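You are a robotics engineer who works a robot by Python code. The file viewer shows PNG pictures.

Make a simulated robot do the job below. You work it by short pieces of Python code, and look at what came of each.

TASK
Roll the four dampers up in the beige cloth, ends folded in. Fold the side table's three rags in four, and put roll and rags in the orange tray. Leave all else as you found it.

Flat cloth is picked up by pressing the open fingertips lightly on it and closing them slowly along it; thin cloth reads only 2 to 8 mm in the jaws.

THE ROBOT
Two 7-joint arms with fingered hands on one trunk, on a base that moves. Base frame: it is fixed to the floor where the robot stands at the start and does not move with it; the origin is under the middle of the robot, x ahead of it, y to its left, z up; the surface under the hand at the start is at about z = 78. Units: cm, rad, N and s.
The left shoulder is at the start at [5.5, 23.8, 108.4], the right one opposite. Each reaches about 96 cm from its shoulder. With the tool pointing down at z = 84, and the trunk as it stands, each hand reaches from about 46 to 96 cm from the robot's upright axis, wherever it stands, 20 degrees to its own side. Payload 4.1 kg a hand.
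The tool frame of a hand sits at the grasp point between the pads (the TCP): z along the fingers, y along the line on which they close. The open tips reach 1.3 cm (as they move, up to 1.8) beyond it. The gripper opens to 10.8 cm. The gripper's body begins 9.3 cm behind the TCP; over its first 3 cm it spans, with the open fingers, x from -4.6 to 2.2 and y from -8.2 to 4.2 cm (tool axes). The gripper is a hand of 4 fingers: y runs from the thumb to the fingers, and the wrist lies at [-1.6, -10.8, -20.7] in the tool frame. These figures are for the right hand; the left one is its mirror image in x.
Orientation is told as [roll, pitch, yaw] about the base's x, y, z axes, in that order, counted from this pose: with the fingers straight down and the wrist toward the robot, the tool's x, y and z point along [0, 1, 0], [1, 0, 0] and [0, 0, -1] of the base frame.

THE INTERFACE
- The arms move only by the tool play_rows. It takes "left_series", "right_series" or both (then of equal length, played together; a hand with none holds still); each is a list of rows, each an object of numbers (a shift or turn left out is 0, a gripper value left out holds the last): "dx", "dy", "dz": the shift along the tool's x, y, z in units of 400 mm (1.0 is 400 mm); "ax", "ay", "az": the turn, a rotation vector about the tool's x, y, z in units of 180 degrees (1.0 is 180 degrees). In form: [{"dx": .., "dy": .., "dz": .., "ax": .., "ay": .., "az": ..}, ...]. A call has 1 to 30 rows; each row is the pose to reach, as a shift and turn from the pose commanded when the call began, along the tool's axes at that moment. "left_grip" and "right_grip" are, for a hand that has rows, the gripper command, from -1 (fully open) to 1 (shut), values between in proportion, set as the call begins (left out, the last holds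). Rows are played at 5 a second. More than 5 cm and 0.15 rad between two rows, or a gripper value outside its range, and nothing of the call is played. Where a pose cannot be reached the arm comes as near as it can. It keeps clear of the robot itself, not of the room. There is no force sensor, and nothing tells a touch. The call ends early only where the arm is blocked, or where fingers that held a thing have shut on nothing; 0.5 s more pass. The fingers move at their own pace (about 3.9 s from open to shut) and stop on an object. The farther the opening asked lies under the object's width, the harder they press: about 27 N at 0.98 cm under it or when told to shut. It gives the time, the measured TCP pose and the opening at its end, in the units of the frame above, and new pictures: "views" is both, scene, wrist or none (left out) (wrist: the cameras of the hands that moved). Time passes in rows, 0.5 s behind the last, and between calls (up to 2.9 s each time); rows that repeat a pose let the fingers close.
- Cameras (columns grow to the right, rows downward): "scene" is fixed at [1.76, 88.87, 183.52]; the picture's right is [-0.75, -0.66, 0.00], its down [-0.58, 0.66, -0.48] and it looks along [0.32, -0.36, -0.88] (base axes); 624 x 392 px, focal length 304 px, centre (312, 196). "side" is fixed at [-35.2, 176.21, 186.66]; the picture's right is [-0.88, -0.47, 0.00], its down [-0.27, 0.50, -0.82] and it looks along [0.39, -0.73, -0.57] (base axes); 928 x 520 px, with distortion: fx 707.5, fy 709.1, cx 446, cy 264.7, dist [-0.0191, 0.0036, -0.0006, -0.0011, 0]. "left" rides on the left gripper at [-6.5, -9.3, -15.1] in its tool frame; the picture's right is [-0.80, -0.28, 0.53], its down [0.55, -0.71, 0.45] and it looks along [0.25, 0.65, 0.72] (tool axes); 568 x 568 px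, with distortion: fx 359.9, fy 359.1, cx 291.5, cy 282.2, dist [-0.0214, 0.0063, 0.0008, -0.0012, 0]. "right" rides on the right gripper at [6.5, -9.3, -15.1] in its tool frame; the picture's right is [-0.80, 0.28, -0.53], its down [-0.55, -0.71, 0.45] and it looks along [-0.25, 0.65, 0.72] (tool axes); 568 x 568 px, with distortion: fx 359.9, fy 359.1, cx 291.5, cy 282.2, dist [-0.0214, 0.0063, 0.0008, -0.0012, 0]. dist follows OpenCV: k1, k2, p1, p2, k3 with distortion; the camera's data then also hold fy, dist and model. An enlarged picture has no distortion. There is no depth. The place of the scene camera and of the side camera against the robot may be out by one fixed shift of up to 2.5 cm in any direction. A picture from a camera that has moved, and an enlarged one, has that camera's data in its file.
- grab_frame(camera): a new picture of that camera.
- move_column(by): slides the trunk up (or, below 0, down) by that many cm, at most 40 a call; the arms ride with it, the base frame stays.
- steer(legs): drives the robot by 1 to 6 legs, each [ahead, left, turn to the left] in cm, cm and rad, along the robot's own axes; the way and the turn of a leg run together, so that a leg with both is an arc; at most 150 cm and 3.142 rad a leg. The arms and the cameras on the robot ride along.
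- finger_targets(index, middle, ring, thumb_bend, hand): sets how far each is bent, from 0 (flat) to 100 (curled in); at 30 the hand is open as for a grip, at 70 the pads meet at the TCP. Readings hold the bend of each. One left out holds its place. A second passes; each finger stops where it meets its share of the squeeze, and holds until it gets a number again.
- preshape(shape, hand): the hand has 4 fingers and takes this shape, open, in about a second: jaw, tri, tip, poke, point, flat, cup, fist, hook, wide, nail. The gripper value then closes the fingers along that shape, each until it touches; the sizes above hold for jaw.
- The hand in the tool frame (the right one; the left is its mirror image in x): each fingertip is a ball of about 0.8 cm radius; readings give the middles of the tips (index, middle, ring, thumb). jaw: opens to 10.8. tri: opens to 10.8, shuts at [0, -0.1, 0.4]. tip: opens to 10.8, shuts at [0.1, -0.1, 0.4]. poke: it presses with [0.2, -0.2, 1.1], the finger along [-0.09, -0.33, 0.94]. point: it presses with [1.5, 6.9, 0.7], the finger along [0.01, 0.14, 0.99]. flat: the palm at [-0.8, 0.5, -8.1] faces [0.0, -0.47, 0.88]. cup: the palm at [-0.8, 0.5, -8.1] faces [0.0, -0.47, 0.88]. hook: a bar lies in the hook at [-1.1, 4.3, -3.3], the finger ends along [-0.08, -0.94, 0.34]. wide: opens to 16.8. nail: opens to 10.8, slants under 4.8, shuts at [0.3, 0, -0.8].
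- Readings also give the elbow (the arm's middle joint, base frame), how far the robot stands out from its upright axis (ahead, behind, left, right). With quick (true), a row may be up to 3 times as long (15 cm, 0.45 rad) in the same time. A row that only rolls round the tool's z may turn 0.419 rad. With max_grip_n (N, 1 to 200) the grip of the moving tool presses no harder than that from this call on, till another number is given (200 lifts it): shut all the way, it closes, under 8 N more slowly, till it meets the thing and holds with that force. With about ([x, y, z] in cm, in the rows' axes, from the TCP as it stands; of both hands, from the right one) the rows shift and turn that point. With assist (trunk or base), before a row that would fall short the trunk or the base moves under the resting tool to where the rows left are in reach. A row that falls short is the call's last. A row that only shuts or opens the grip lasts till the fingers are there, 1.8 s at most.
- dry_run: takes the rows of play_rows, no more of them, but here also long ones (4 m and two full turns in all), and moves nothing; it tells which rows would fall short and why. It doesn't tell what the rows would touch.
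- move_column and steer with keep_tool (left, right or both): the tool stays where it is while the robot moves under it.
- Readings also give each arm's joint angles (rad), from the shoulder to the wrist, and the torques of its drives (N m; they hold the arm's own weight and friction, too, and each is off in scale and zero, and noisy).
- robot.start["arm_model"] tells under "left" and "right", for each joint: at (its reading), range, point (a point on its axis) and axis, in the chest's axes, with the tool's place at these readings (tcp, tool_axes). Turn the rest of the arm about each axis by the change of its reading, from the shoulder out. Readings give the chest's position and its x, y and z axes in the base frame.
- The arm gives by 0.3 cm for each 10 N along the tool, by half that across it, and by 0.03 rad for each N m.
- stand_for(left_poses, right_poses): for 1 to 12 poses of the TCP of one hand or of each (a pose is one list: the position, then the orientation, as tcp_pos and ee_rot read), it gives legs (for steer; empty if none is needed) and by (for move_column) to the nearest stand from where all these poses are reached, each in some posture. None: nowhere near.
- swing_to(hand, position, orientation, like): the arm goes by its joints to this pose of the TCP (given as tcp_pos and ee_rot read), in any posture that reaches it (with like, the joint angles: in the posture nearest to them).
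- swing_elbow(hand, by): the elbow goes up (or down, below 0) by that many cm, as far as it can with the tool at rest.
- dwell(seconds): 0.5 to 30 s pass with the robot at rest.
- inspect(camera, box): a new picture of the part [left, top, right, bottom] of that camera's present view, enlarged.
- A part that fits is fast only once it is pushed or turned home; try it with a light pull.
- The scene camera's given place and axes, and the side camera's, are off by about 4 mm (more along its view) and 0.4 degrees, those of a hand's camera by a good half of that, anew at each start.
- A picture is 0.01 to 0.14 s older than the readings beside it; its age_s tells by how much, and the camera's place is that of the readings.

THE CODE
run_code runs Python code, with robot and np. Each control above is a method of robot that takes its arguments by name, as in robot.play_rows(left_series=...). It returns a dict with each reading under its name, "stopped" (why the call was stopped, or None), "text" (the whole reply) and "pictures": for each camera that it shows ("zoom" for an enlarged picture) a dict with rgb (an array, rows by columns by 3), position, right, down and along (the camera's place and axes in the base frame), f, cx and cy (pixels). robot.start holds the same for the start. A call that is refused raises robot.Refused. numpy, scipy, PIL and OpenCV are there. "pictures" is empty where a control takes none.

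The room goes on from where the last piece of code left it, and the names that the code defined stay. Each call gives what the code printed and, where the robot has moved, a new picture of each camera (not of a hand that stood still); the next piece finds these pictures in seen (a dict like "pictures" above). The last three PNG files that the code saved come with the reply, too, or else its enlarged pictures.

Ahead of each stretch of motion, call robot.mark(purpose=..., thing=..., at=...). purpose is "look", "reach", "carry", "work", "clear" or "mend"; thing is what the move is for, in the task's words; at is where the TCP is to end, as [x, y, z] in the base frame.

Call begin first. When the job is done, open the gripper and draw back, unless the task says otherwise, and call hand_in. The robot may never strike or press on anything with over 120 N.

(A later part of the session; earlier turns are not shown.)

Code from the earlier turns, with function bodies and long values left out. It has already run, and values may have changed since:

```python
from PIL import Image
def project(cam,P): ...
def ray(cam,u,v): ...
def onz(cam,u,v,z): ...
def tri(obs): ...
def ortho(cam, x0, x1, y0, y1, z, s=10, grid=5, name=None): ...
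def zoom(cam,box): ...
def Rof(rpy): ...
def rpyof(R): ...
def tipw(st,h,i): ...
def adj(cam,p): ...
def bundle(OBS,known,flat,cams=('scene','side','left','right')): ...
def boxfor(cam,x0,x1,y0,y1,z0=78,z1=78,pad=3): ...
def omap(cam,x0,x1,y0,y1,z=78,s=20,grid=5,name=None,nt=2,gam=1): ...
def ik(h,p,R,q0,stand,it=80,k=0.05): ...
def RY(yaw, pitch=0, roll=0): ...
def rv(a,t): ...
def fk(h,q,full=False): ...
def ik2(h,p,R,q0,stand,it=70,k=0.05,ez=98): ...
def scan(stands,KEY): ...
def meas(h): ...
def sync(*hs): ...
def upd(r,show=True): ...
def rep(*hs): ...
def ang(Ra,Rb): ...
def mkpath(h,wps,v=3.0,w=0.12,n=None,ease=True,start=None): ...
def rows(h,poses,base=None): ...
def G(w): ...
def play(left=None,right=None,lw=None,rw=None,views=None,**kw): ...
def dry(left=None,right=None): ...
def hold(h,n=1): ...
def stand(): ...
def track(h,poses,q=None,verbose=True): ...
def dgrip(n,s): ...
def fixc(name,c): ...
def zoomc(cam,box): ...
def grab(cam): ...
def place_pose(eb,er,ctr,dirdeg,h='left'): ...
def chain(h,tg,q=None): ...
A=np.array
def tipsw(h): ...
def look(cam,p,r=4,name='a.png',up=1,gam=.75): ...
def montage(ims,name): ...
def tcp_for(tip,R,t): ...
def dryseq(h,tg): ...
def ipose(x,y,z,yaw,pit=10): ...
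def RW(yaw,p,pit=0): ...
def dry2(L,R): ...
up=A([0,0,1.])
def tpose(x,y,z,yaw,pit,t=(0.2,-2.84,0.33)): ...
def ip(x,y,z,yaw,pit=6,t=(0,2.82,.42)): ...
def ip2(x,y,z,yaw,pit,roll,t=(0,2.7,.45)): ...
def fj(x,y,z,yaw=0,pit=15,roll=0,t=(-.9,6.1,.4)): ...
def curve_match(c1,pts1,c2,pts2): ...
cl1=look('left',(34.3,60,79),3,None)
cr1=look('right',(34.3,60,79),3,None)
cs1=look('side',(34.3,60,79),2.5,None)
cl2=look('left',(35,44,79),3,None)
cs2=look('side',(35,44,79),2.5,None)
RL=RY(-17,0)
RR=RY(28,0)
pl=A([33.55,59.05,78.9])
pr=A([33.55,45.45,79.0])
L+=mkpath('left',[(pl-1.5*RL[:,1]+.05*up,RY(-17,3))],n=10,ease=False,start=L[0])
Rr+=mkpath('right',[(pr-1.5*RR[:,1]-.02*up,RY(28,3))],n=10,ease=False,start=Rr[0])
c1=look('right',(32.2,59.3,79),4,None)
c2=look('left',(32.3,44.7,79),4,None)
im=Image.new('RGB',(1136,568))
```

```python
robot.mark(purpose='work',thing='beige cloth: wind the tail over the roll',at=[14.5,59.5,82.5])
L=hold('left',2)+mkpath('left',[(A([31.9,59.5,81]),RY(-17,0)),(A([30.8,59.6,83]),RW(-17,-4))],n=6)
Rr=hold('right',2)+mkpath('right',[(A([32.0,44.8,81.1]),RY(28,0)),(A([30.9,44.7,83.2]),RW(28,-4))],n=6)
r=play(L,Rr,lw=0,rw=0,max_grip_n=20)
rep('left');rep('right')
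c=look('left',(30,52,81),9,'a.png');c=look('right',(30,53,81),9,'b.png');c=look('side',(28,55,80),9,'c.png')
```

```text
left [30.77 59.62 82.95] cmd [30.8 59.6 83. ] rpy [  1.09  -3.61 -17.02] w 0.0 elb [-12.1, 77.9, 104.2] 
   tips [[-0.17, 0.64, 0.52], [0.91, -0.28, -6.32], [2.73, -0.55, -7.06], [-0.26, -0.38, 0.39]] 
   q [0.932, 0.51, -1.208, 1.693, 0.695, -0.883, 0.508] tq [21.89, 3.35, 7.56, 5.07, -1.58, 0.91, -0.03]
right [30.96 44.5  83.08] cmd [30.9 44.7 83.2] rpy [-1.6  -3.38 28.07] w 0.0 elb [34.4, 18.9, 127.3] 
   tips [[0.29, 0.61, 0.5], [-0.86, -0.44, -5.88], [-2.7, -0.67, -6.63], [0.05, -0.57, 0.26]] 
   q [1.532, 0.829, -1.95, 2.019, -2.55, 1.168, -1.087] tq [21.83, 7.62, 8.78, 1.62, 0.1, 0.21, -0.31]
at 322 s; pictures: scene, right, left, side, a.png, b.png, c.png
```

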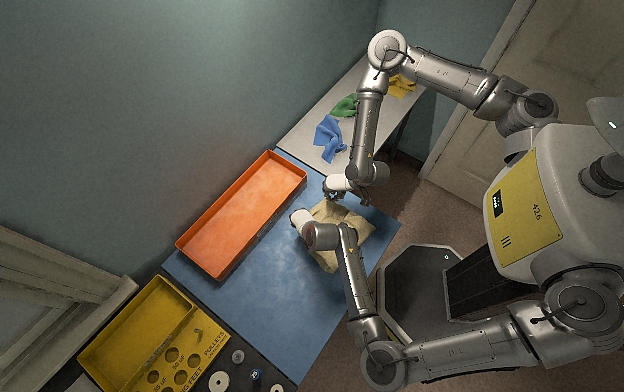

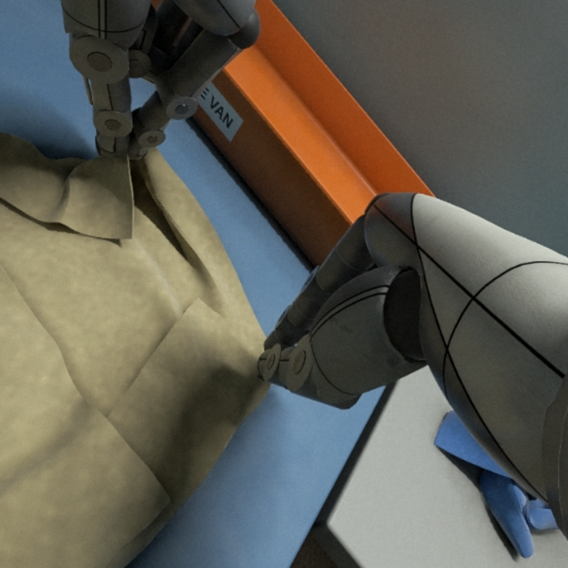

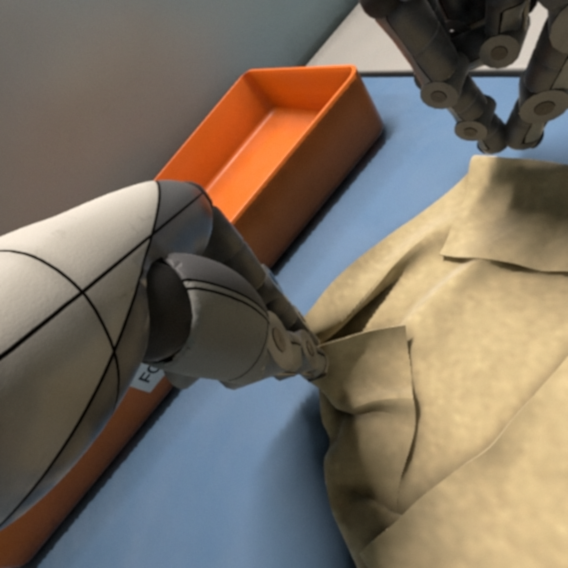

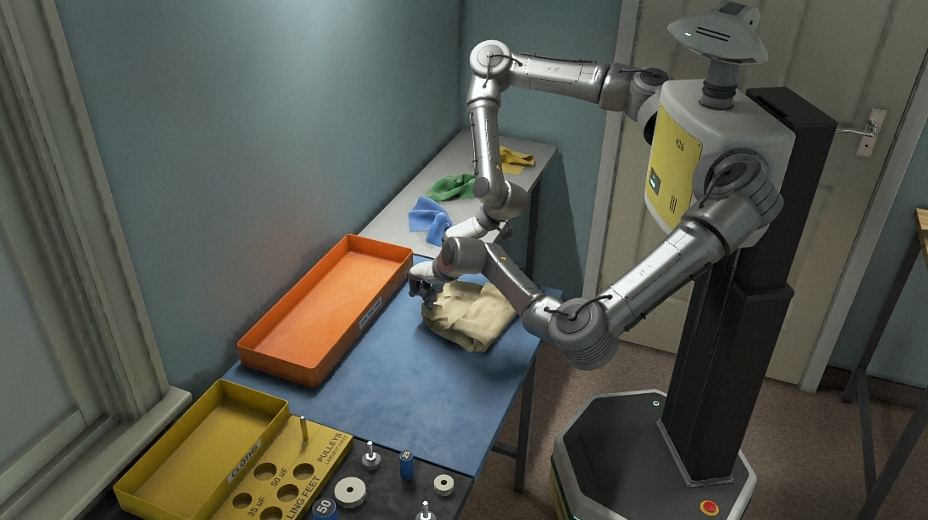

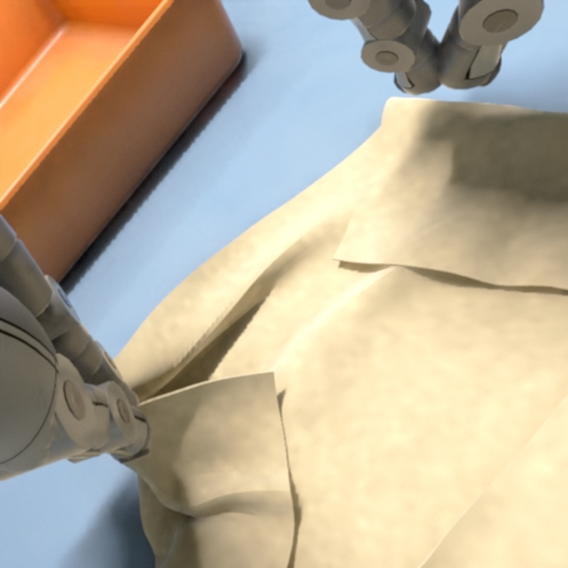

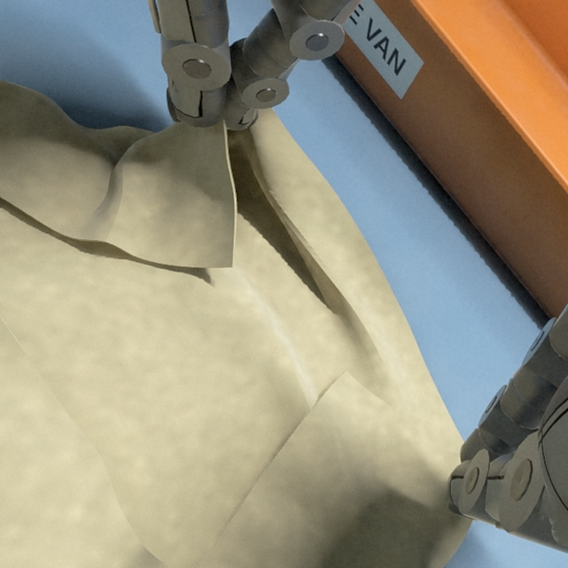

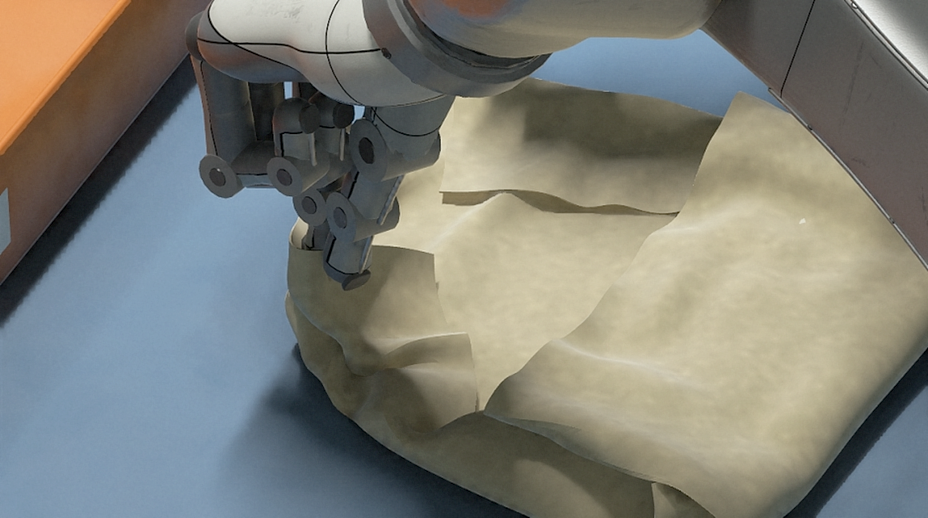

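```python
cl=look('left',(32,48,78.5),7,None);ortho(cl,24,40,39,57,78.2,45,1,'a.png')
cs=look('scene',(32,48,78.5),7,None);ortho(cs,24,40,39,57,78.2,45,1,'b.png')
```

```text
at 322 s; pictures: a.png, b.png
```

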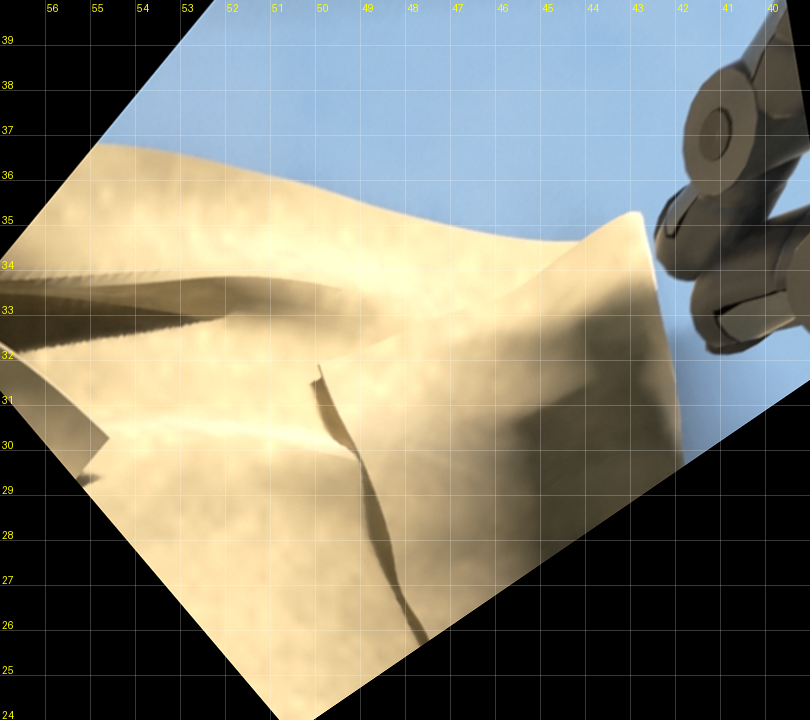

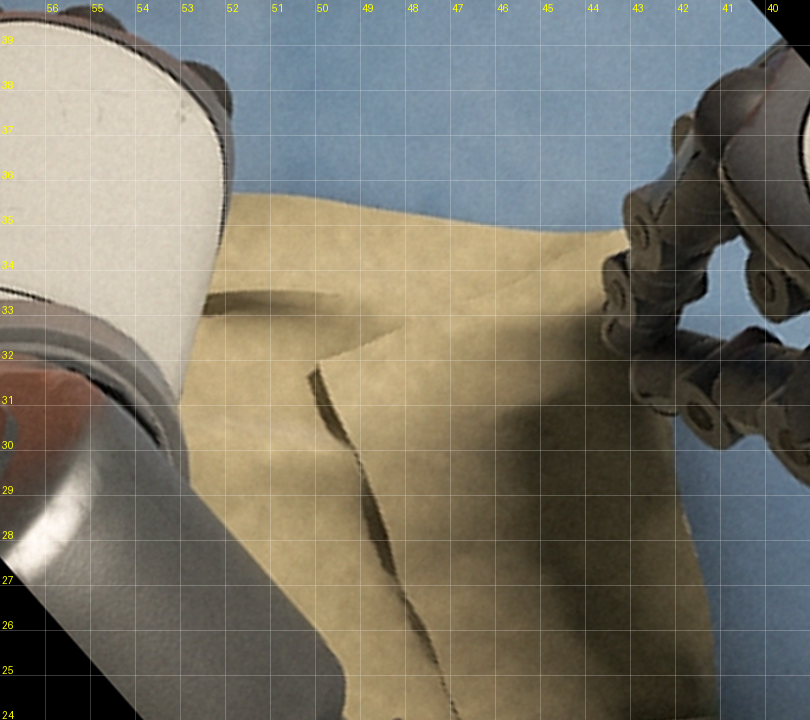

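```python
RR=RY(24,-0.7);pr=A([31.95,44.75,78.9])
robot.mark(purpose='mend',thing='beige cloth: pinch the right corner of the tail again',at=list(pr))
Rr=mkpath('right',[(pr+A([0,0,1.6]),RR)],n=6)+[(pr+A([0,0,.7]),RR),(pr,RR)]
r=play(right=Rr,rw=3.3,max_grip_n=20)
rep('right');print(tipsw('right'))
c=look('right',(32,44.7,78.5),4,'a.png')
Rr=mkpath('right',[(pr-1.3*RR[:,1]+.08*up,RR)],n=9,ease=False)
r=play(right=Rr,rw=0,max_grip_n=7)
rep('right')
c=look('right',(31,44.3,79),3.5,'b.png');c2=look('left',(31,44.3,79),4,'c.png')
```

```text
right [31.81 44.6  79.28] cmd [31.95 44.75 78.9 ] rpy [ 0.23 -0.52 23.78] w 3.4 elb [34.4, 19.3, 124.6] 
   tips [[0.1, 2.01, 0.31], [-0.9, -0.4, -5.21], [-2.71, -0.86, -6.0], [-0.01, -2.16, 0.19]] 
   q [1.466, 0.796, -1.955, 1.901, -2.529, 1.094, -1.063] tq [17.41, 6.63, 5.21, 0.67, -0.17, -0.06, -0.28]
[array([33.61, 45.5 , 78.99]), array([29.84, 43.72, 79.07])]
right [30.87 44.2  79.22] cmd [30.76 44.22 78.96] rpy [ 0.29 -0.97 23.78] w 1.18 elb [34.4, 19.3, 124.3] 
   tips [[0.2, 0.99, 0.34], [-0.88, -0.16, -6.31], [-2.7, -0.5, -7.1], [0.22, -0.73, 0.1]] 
   q [1.457, 0.794, -1.951, 1.939, -2.555, 1.136, -1.031] tq [16.27, 6.16, 5.13, 3.43, 0.93, -0.28, -0.45]
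at 327 s; pictures: scene, right, side, a.png, b.png, c.png
```

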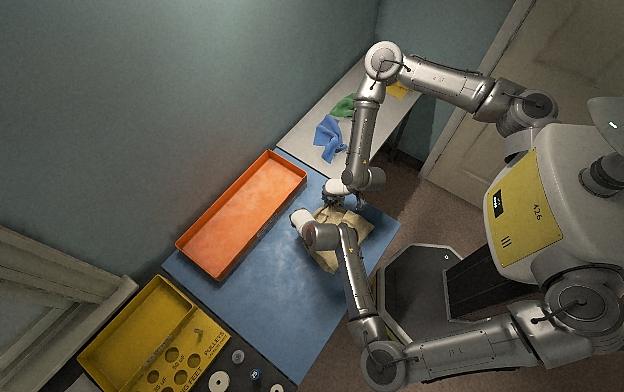

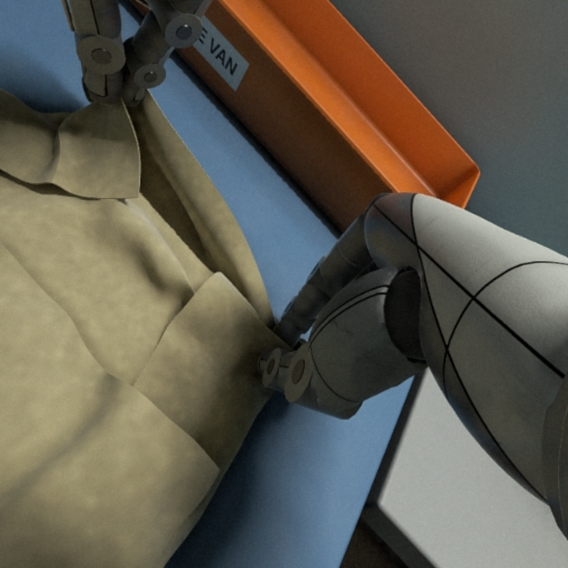

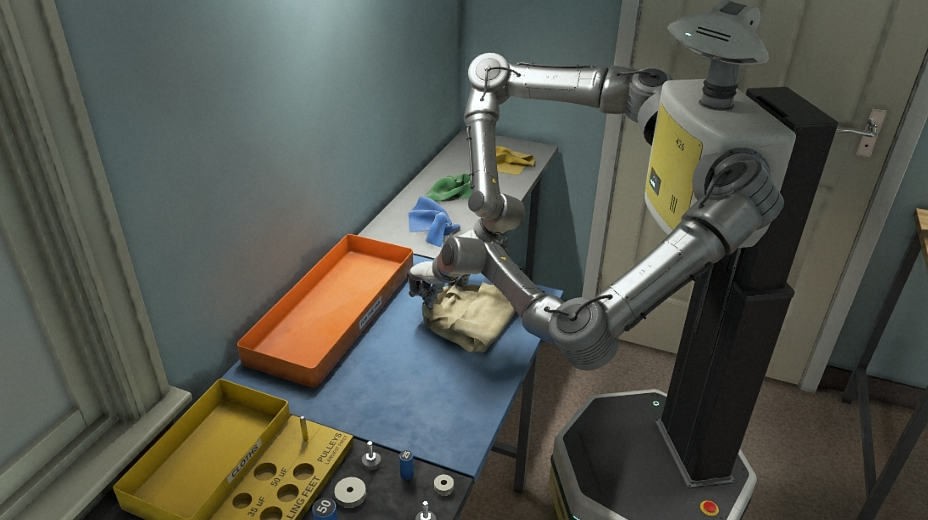

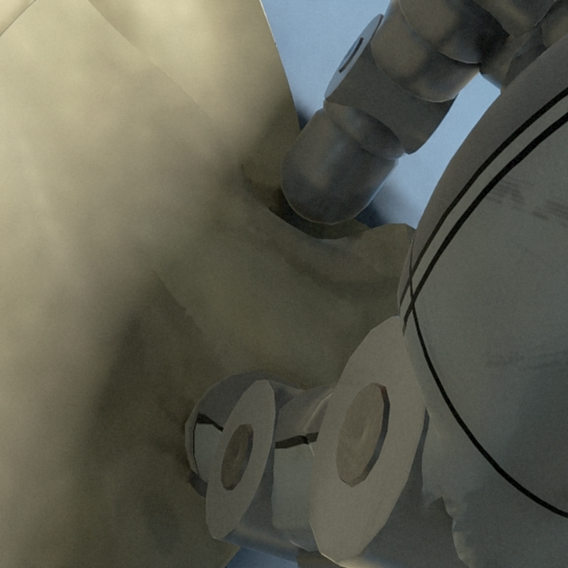

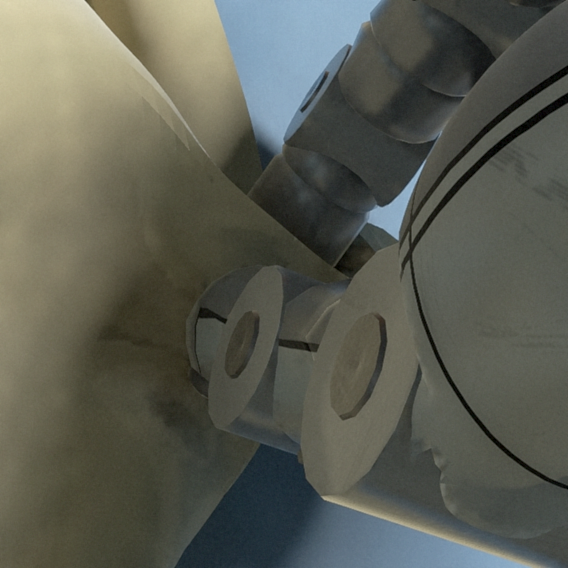

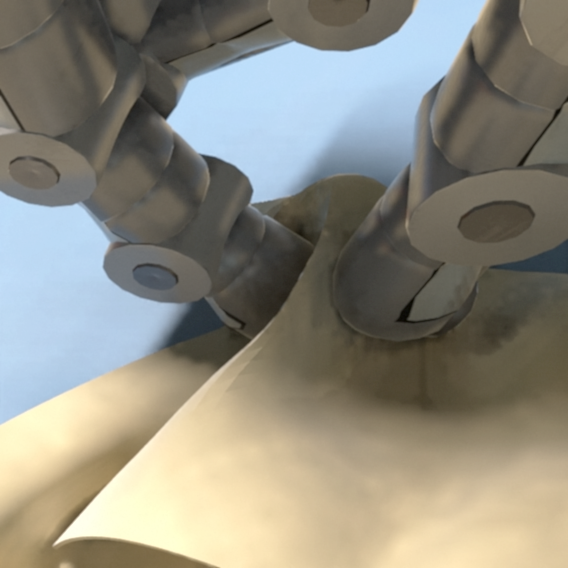

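```python
robot.mark(purpose='work',thing='beige cloth: wind the tail over the roll',at=[13.2,59.8,82.6])
Rr=hold('right',2)+mkpath('right',[(A([30.0,44.3,82]),RW(25,-2)),(A([27,44.3,85.4]),RW(27,-6)),(A([22,44.3,86.8]),RW(28,-12))],n=12)
L=hold('left',2)+mkpath('left',[(A([30.3,59.7,84]),RW(-17,-4)),(A([27.2,59.9,86.8]),RW(-18,-7)),(A([21.7,60.0,88.2]),RW(-20,-12))],n=12)
r=play(L,Rr,lw=0,rw=0,max_grip_n=20)
rep('left');rep('right')
c=look('left',(22,52,83),10,'a.png');c=look('right',(22,53,83),10,'b.png');c=look('side',(22,55,82),9,'c.png')
```

```text
left [21.7  59.98 88.16] cmd [21.7 60.  88.2] rpy [  4.13 -10.83 -20.28] w 0.0 elb [-21.5, 82.1, 103.7] 
   tips [[-0.18, 0.52, 0.46], [0.91, -0.28, -6.32], [2.73, -0.55, -7.06], [-0.13, -0.43, 0.53]] 
   q [0.78, 0.731, -1.143, 2.094, 0.522, -0.911, 0.565] tq [18.37, 4.64, 7.14, 5.29, -1.69, 0.86, -0.03]
right [22.04 44.12 86.58] cmd [22.  44.3 86.8] rpy [ -5.79 -10.49  28.3 ] w 0.93 elb [32.5, 26.3, 126.0] 
   tips [[0.07, 0.89, 0.32], [-0.88, -0.16, -6.31], [-2.7, -0.5, -7.1], [0.22, -0.73, 0.1]] 
   q [1.553, 0.63, -1.899, 2.246, -2.555, 1.628, -0.89] tq [19.49, 7.34, 8.18, 2.84, 0.11, 0.55, -0.24]
at 331 s; pictures: scene, right, left, side, a.png, b.png, c.png
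```

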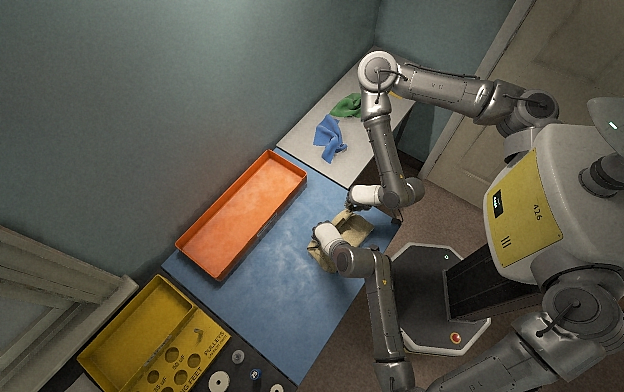

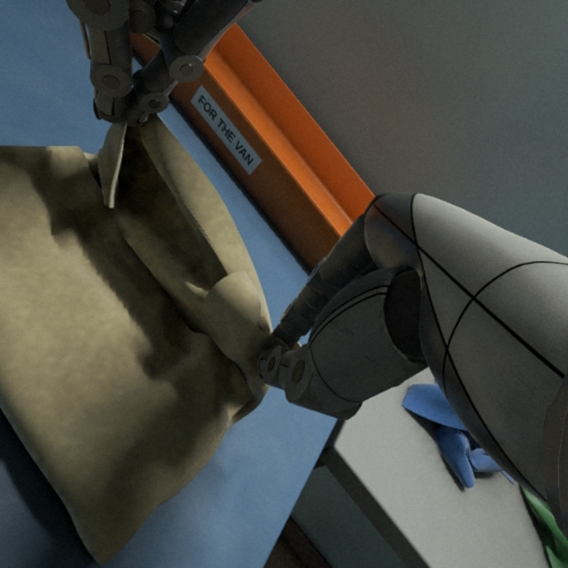

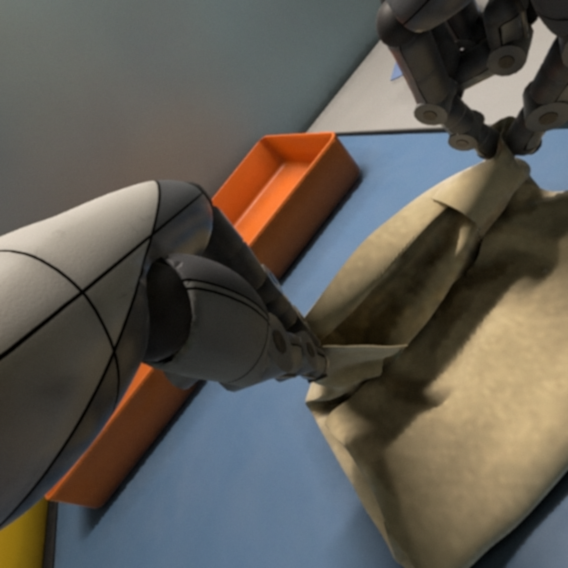

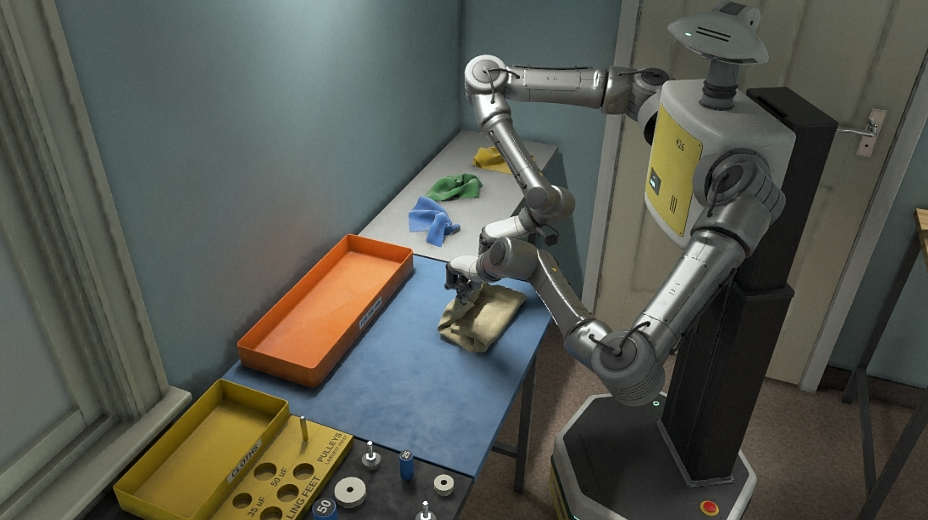

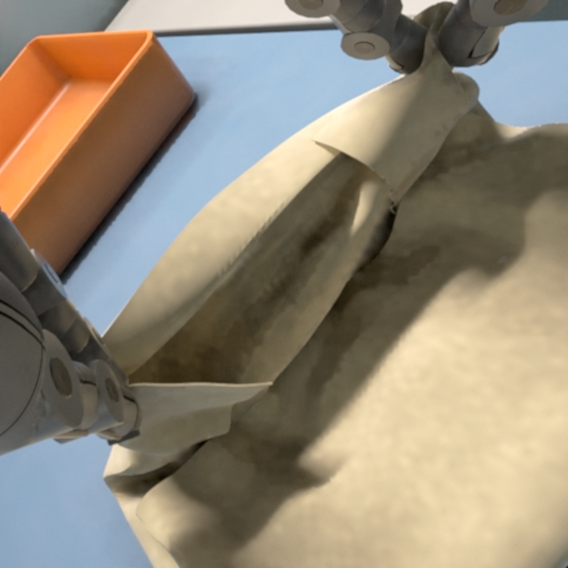

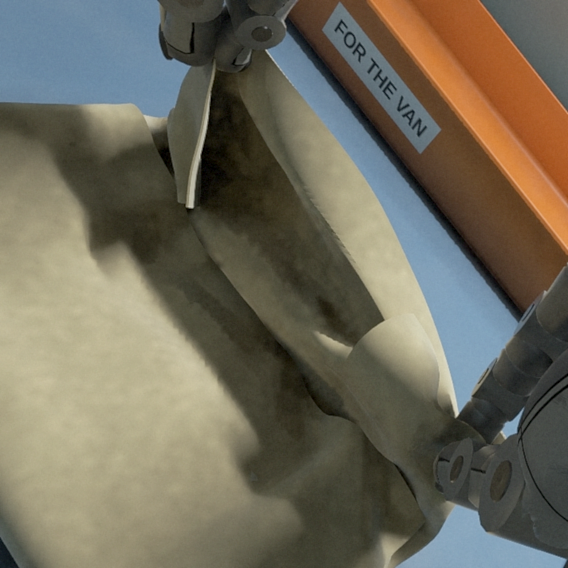

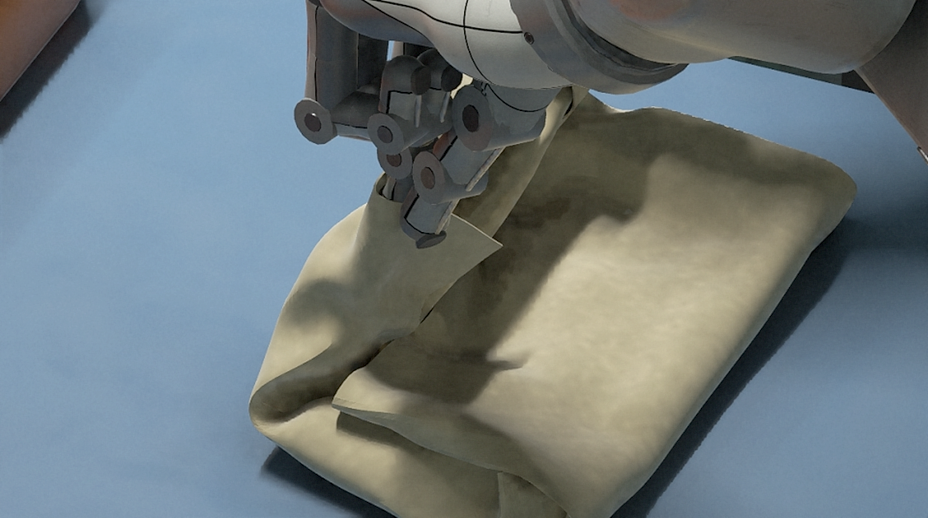

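```python
Rr=mkpath('right',[(A([17.6,44.1,85.2]),RW(30,-17)),(A([14.8,44.0,82.9]),RW(32,-22))],n=8)
L=mkpath('left',[(A([16.3,60.5,86.2]),RW(-21,-17)),(A([13.2,60.7,82.9]),RW(-22,-22))],n=8)
print(dry2(L,Rr))
r=play(L,Rr,max_grip_n=20)
rep('left');rep('right')
c=look('left',(17,52,81),11,'a.png');c=look('right',(17,53,81),11,'b.png');c=look('side',(18,55,81),9,'c.png')
```

```text
every row is in reach
left [13.14 60.72 82.83] cmd [13.2 60.7 82.9] rpy [  8.71 -20.28 -23.78] w 0.0 elb [-34.5, 79.9, 98.6] 
   tips [[-0.18, 0.52, 0.46], [0.91, -0.28, -6.32], [2.73, -0.55, -7.06], [-0.13, -0.43, 0.53]] 
   q [0.41, 0.841, -1.096, 2.178, 0.168, -0.637, 0.497] tq [12.3, 5.88, 5.27, 7.46, -1.47, 1.01, 0.04]
right [14.84 43.81 82.74] cmd [14.8 44.  82.9] rpy [-11.92 -18.51  33.92] w 0.93 elb [23.0, 40.3, 122.0] 
   tips [[0.07, 0.89, 0.32], [-0.88, -0.16, -6.31], [-2.7, -0.5, -7.1], [0.22, -0.73, 0.1]] 
   q [1.599, 0.168, -2.124, 2.19, -2.499, 1.861, -0.546] tq [17.74, 6.84, 6.82, 3.83, 0.54, 0.69, -0.28]
at 333 s; pictures: scene, right, left, side, a.png, b.png, c.png
```

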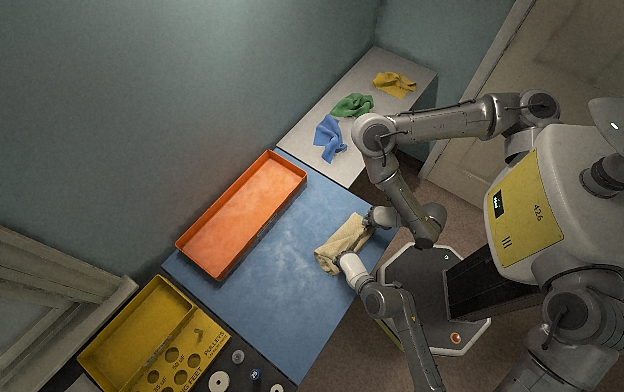

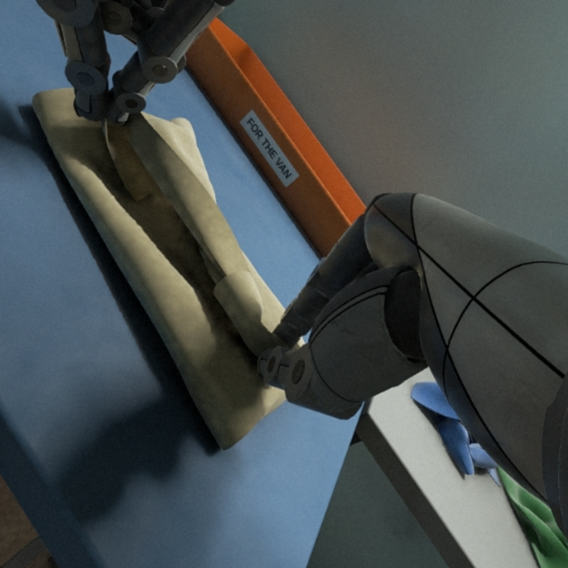

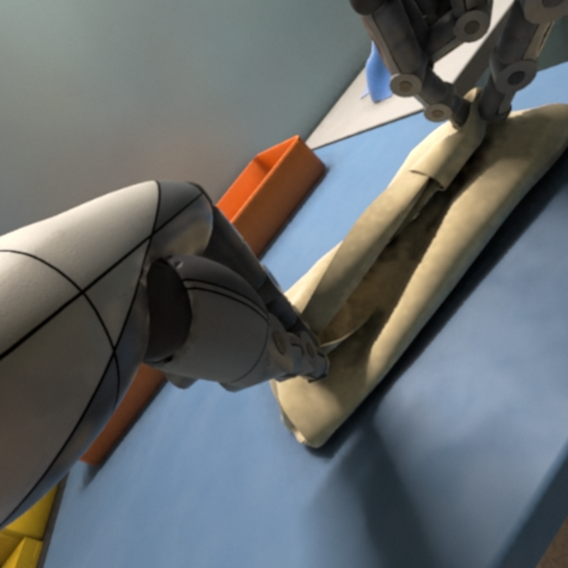

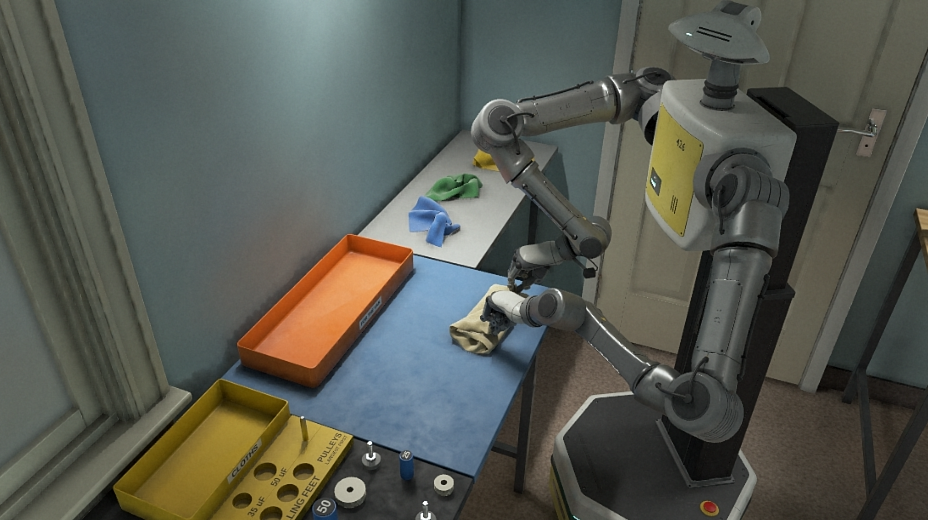

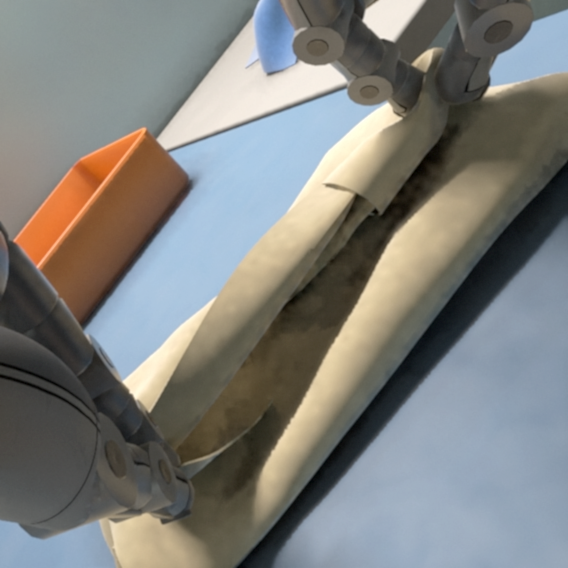

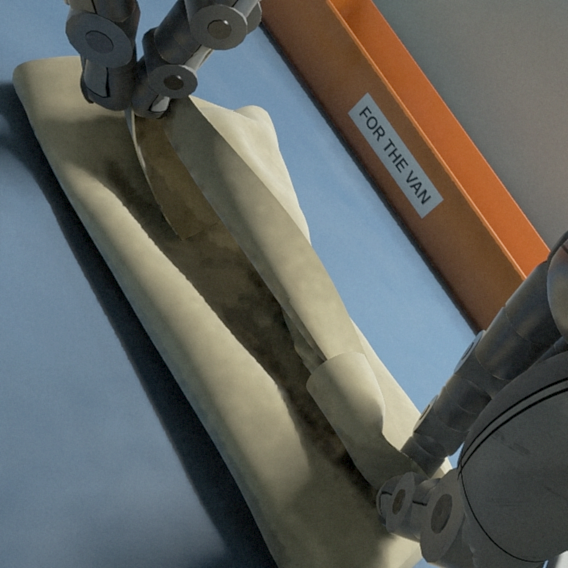

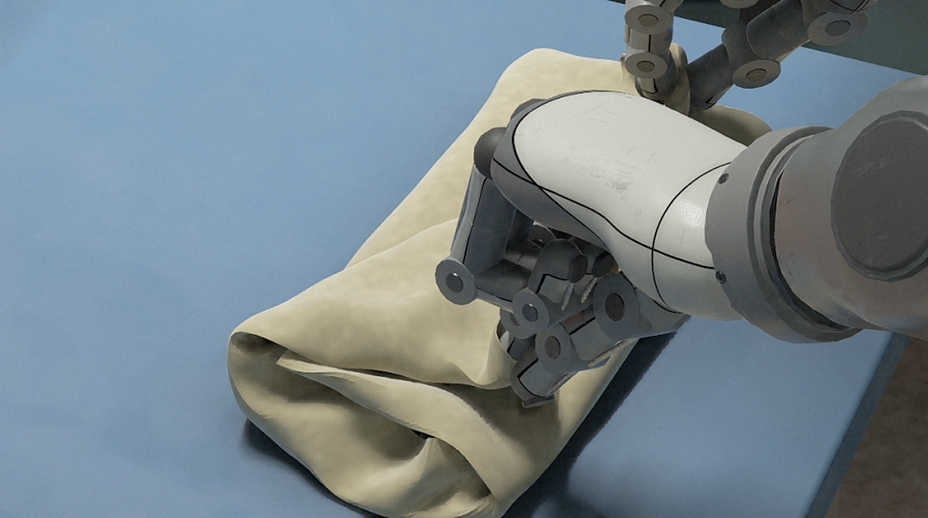

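```python
omap('scene',6,30,38,70,80,28,2,'a.png');omap('side',6,30,38,70,80,28,2,'b.png')
cs=look('side',(19,62,80),4,'c.png')
```

```text
at 333 s; pictures: a.png, b.png, c.png
```

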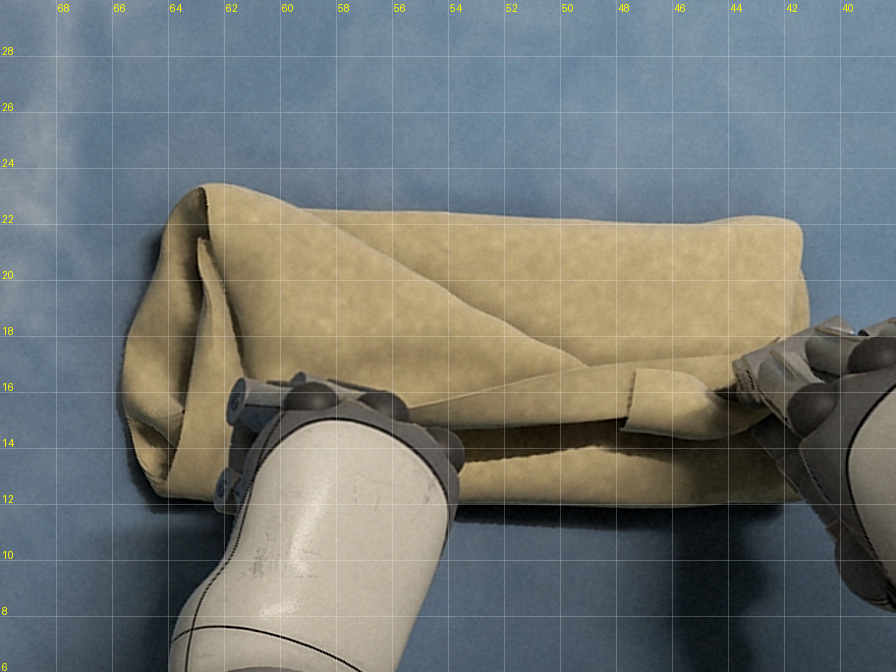

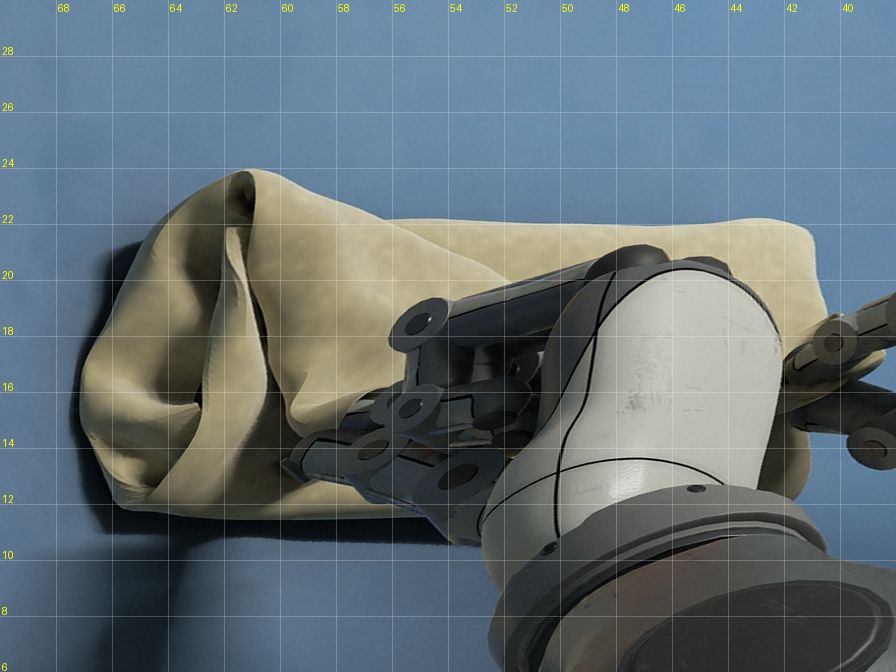

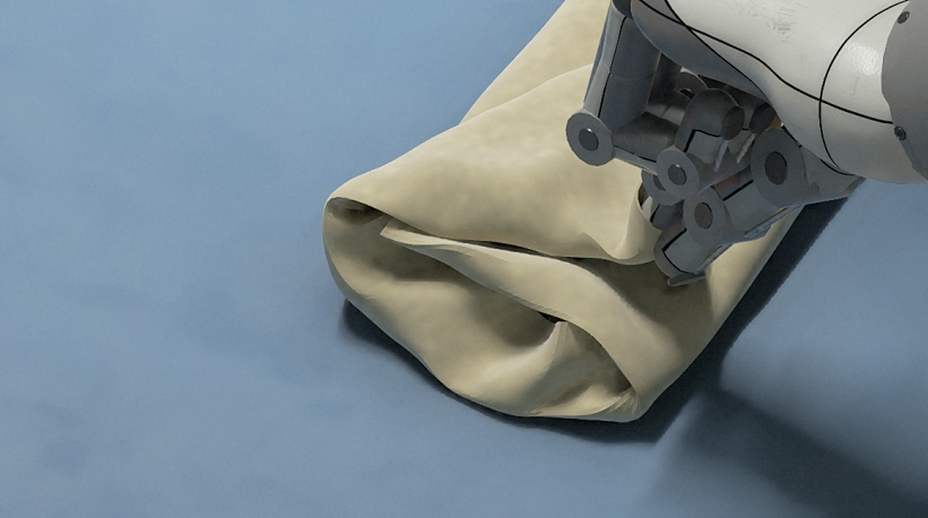

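```python
L=mkpath('left',[(A([11.8,60.7,82.0]),RW(-22,-22))],n=4)
Rr=mkpath('right',[(A([14.3,44.0,82.6]),RW(32,-22))],n=4)
r=play(L,Rr,max_grip_n=20)
robot.mark(purpose='clear',thing='beige cloth: let go of the tail',at=[9,58,86])
L=mkpath('left',[(A([9.3,61.4,82.2]),RW(-22,-10))],n=6,ease=False)
Rr=mkpath('right',[(A([11.4,42.9,82.4]),RW(32,-10))],n=6,ease=False)
L+=mkpath('left',[(A([8.3,61,84.2]),RW(-20,-4)),(A([10,58.5,87]),RY(-15,0))],n=7,start=L[-1])
Rr+=mkpath('right',[(A([10,42.3,83.5]),RW(33,-4)),(A([12,38.5,87]),RY(38,0))],n=7,start=Rr[-1])
print(dry2(L,Rr))
r=play(L,Rr,lw=3.3,rw=3.3,max_grip_n=20)
rep('left');rep('right')
cl=look('left',(15,53,81),10,'a.png');cs=look('side',(16,55,81),8,'c.png');cr=look('right',(15,53,81),10,'b.png')
```

```text
every row is in reach
left [10.02 58.49 86.97] cmd [10.  58.5 87. ] rpy [ -0.11   0.11 -15.3 ] w 3.4 elb [-26.8, 83.8, 104.5] 
   tips [[0.03, 2.53, 0.48], [0.95, -0.43, -5.07], [2.73, -0.64, -5.97], [0.25, -2.52, 0.25]] 
   q [0.705, 0.859, -1.189, 2.37, 0.534, -1.147, 0.733] tq [15.69, 5.77, 6.04, 5.81, -1.79, 0.82, -0.06]
right [12.02 38.26 86.77] cmd [12.  38.5 87. ] rpy [ 0.   0.  37.7] w 3.25 elb [29.3, 32.2, 129.6] 
   tips [[-0.07, 2.38, 0.54], [-0.91, -0.39, -5.08], [-2.74, -0.73, -6.06], [-0.26, -2.52, 0.33]] 
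   q [1.702, 0.483, -2.087, 2.505, -2.56, 1.506, -0.571] tq [18.7, 5.97, 6.65, 4.45, 0.45, 0.6, -0.25]
at 337 s; pictures: scene, right, left, side, a.png, c.png, b.png
```

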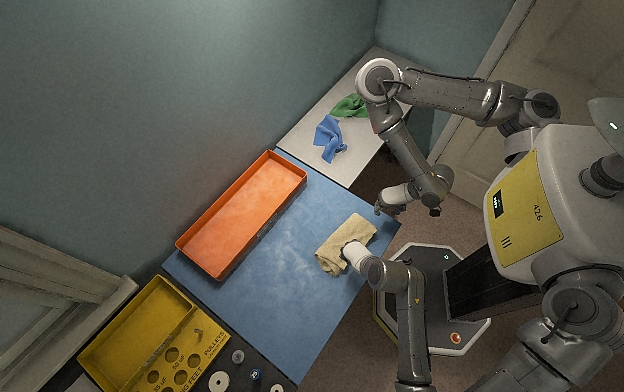

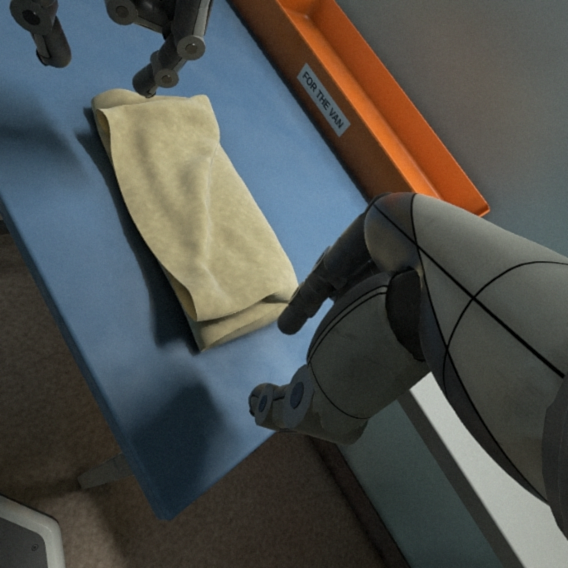

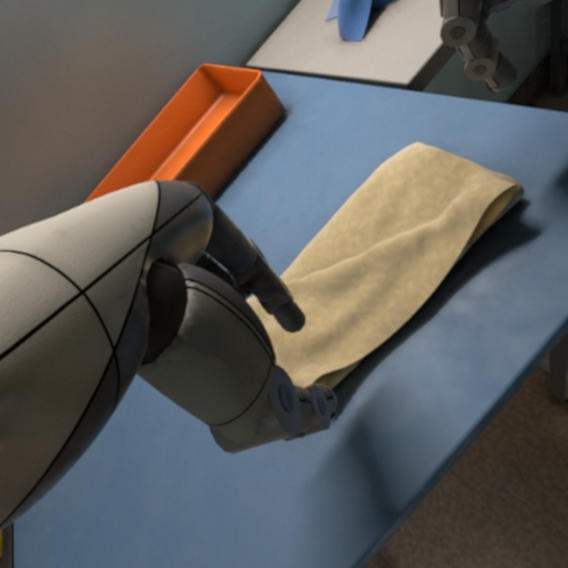

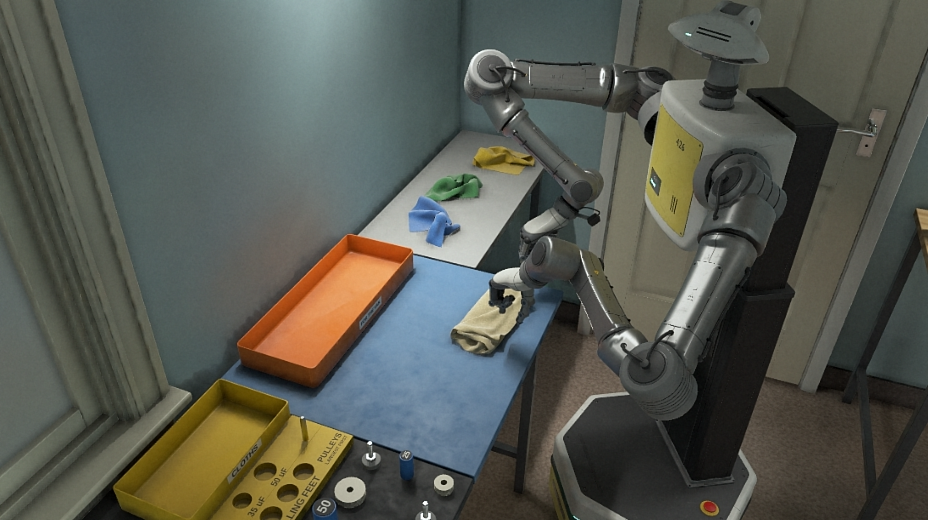

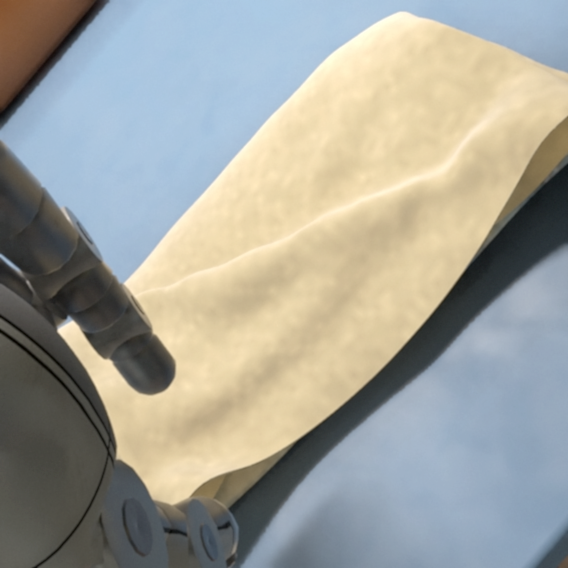

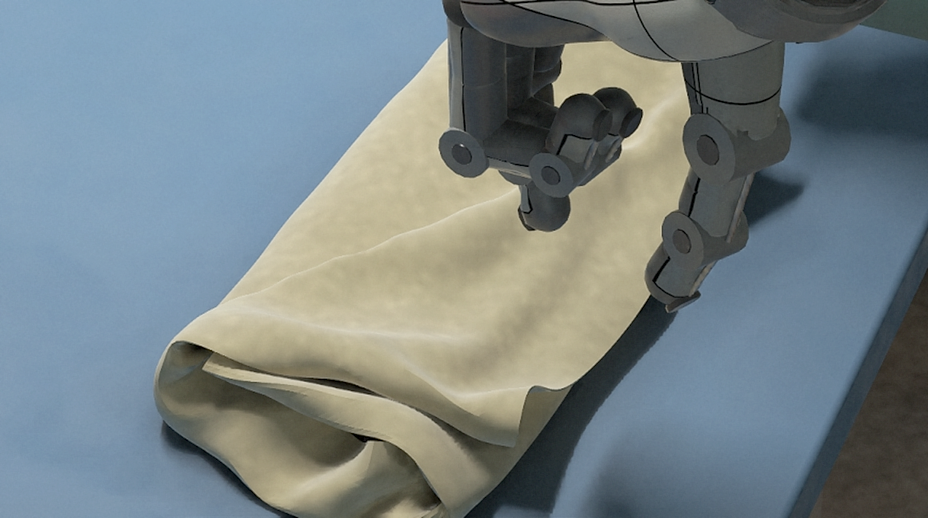

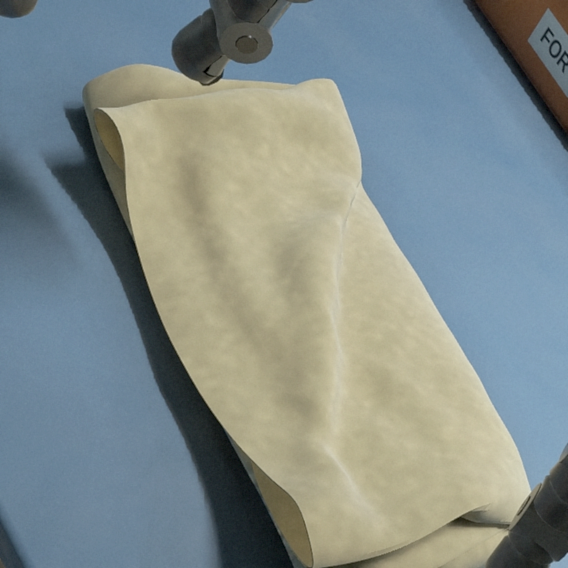

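```python
a=ortho(cr,6,28,38,70,80.3,28,2);b=ortho(cl,6,28,38,70,80.3,28,2)
im=Image.new('RGB',(a.width,a.height*2));im.paste(a,(0,0));im.paste(b,(0,a.height));im.save('a.png')
c=look('right',(17,42.5,79.5),4,'b.png');c=look('side',(17,64,79.5),3.5,'c.png')
```

```text
at 337 s; pictures: a.png, b.png, c.png
```

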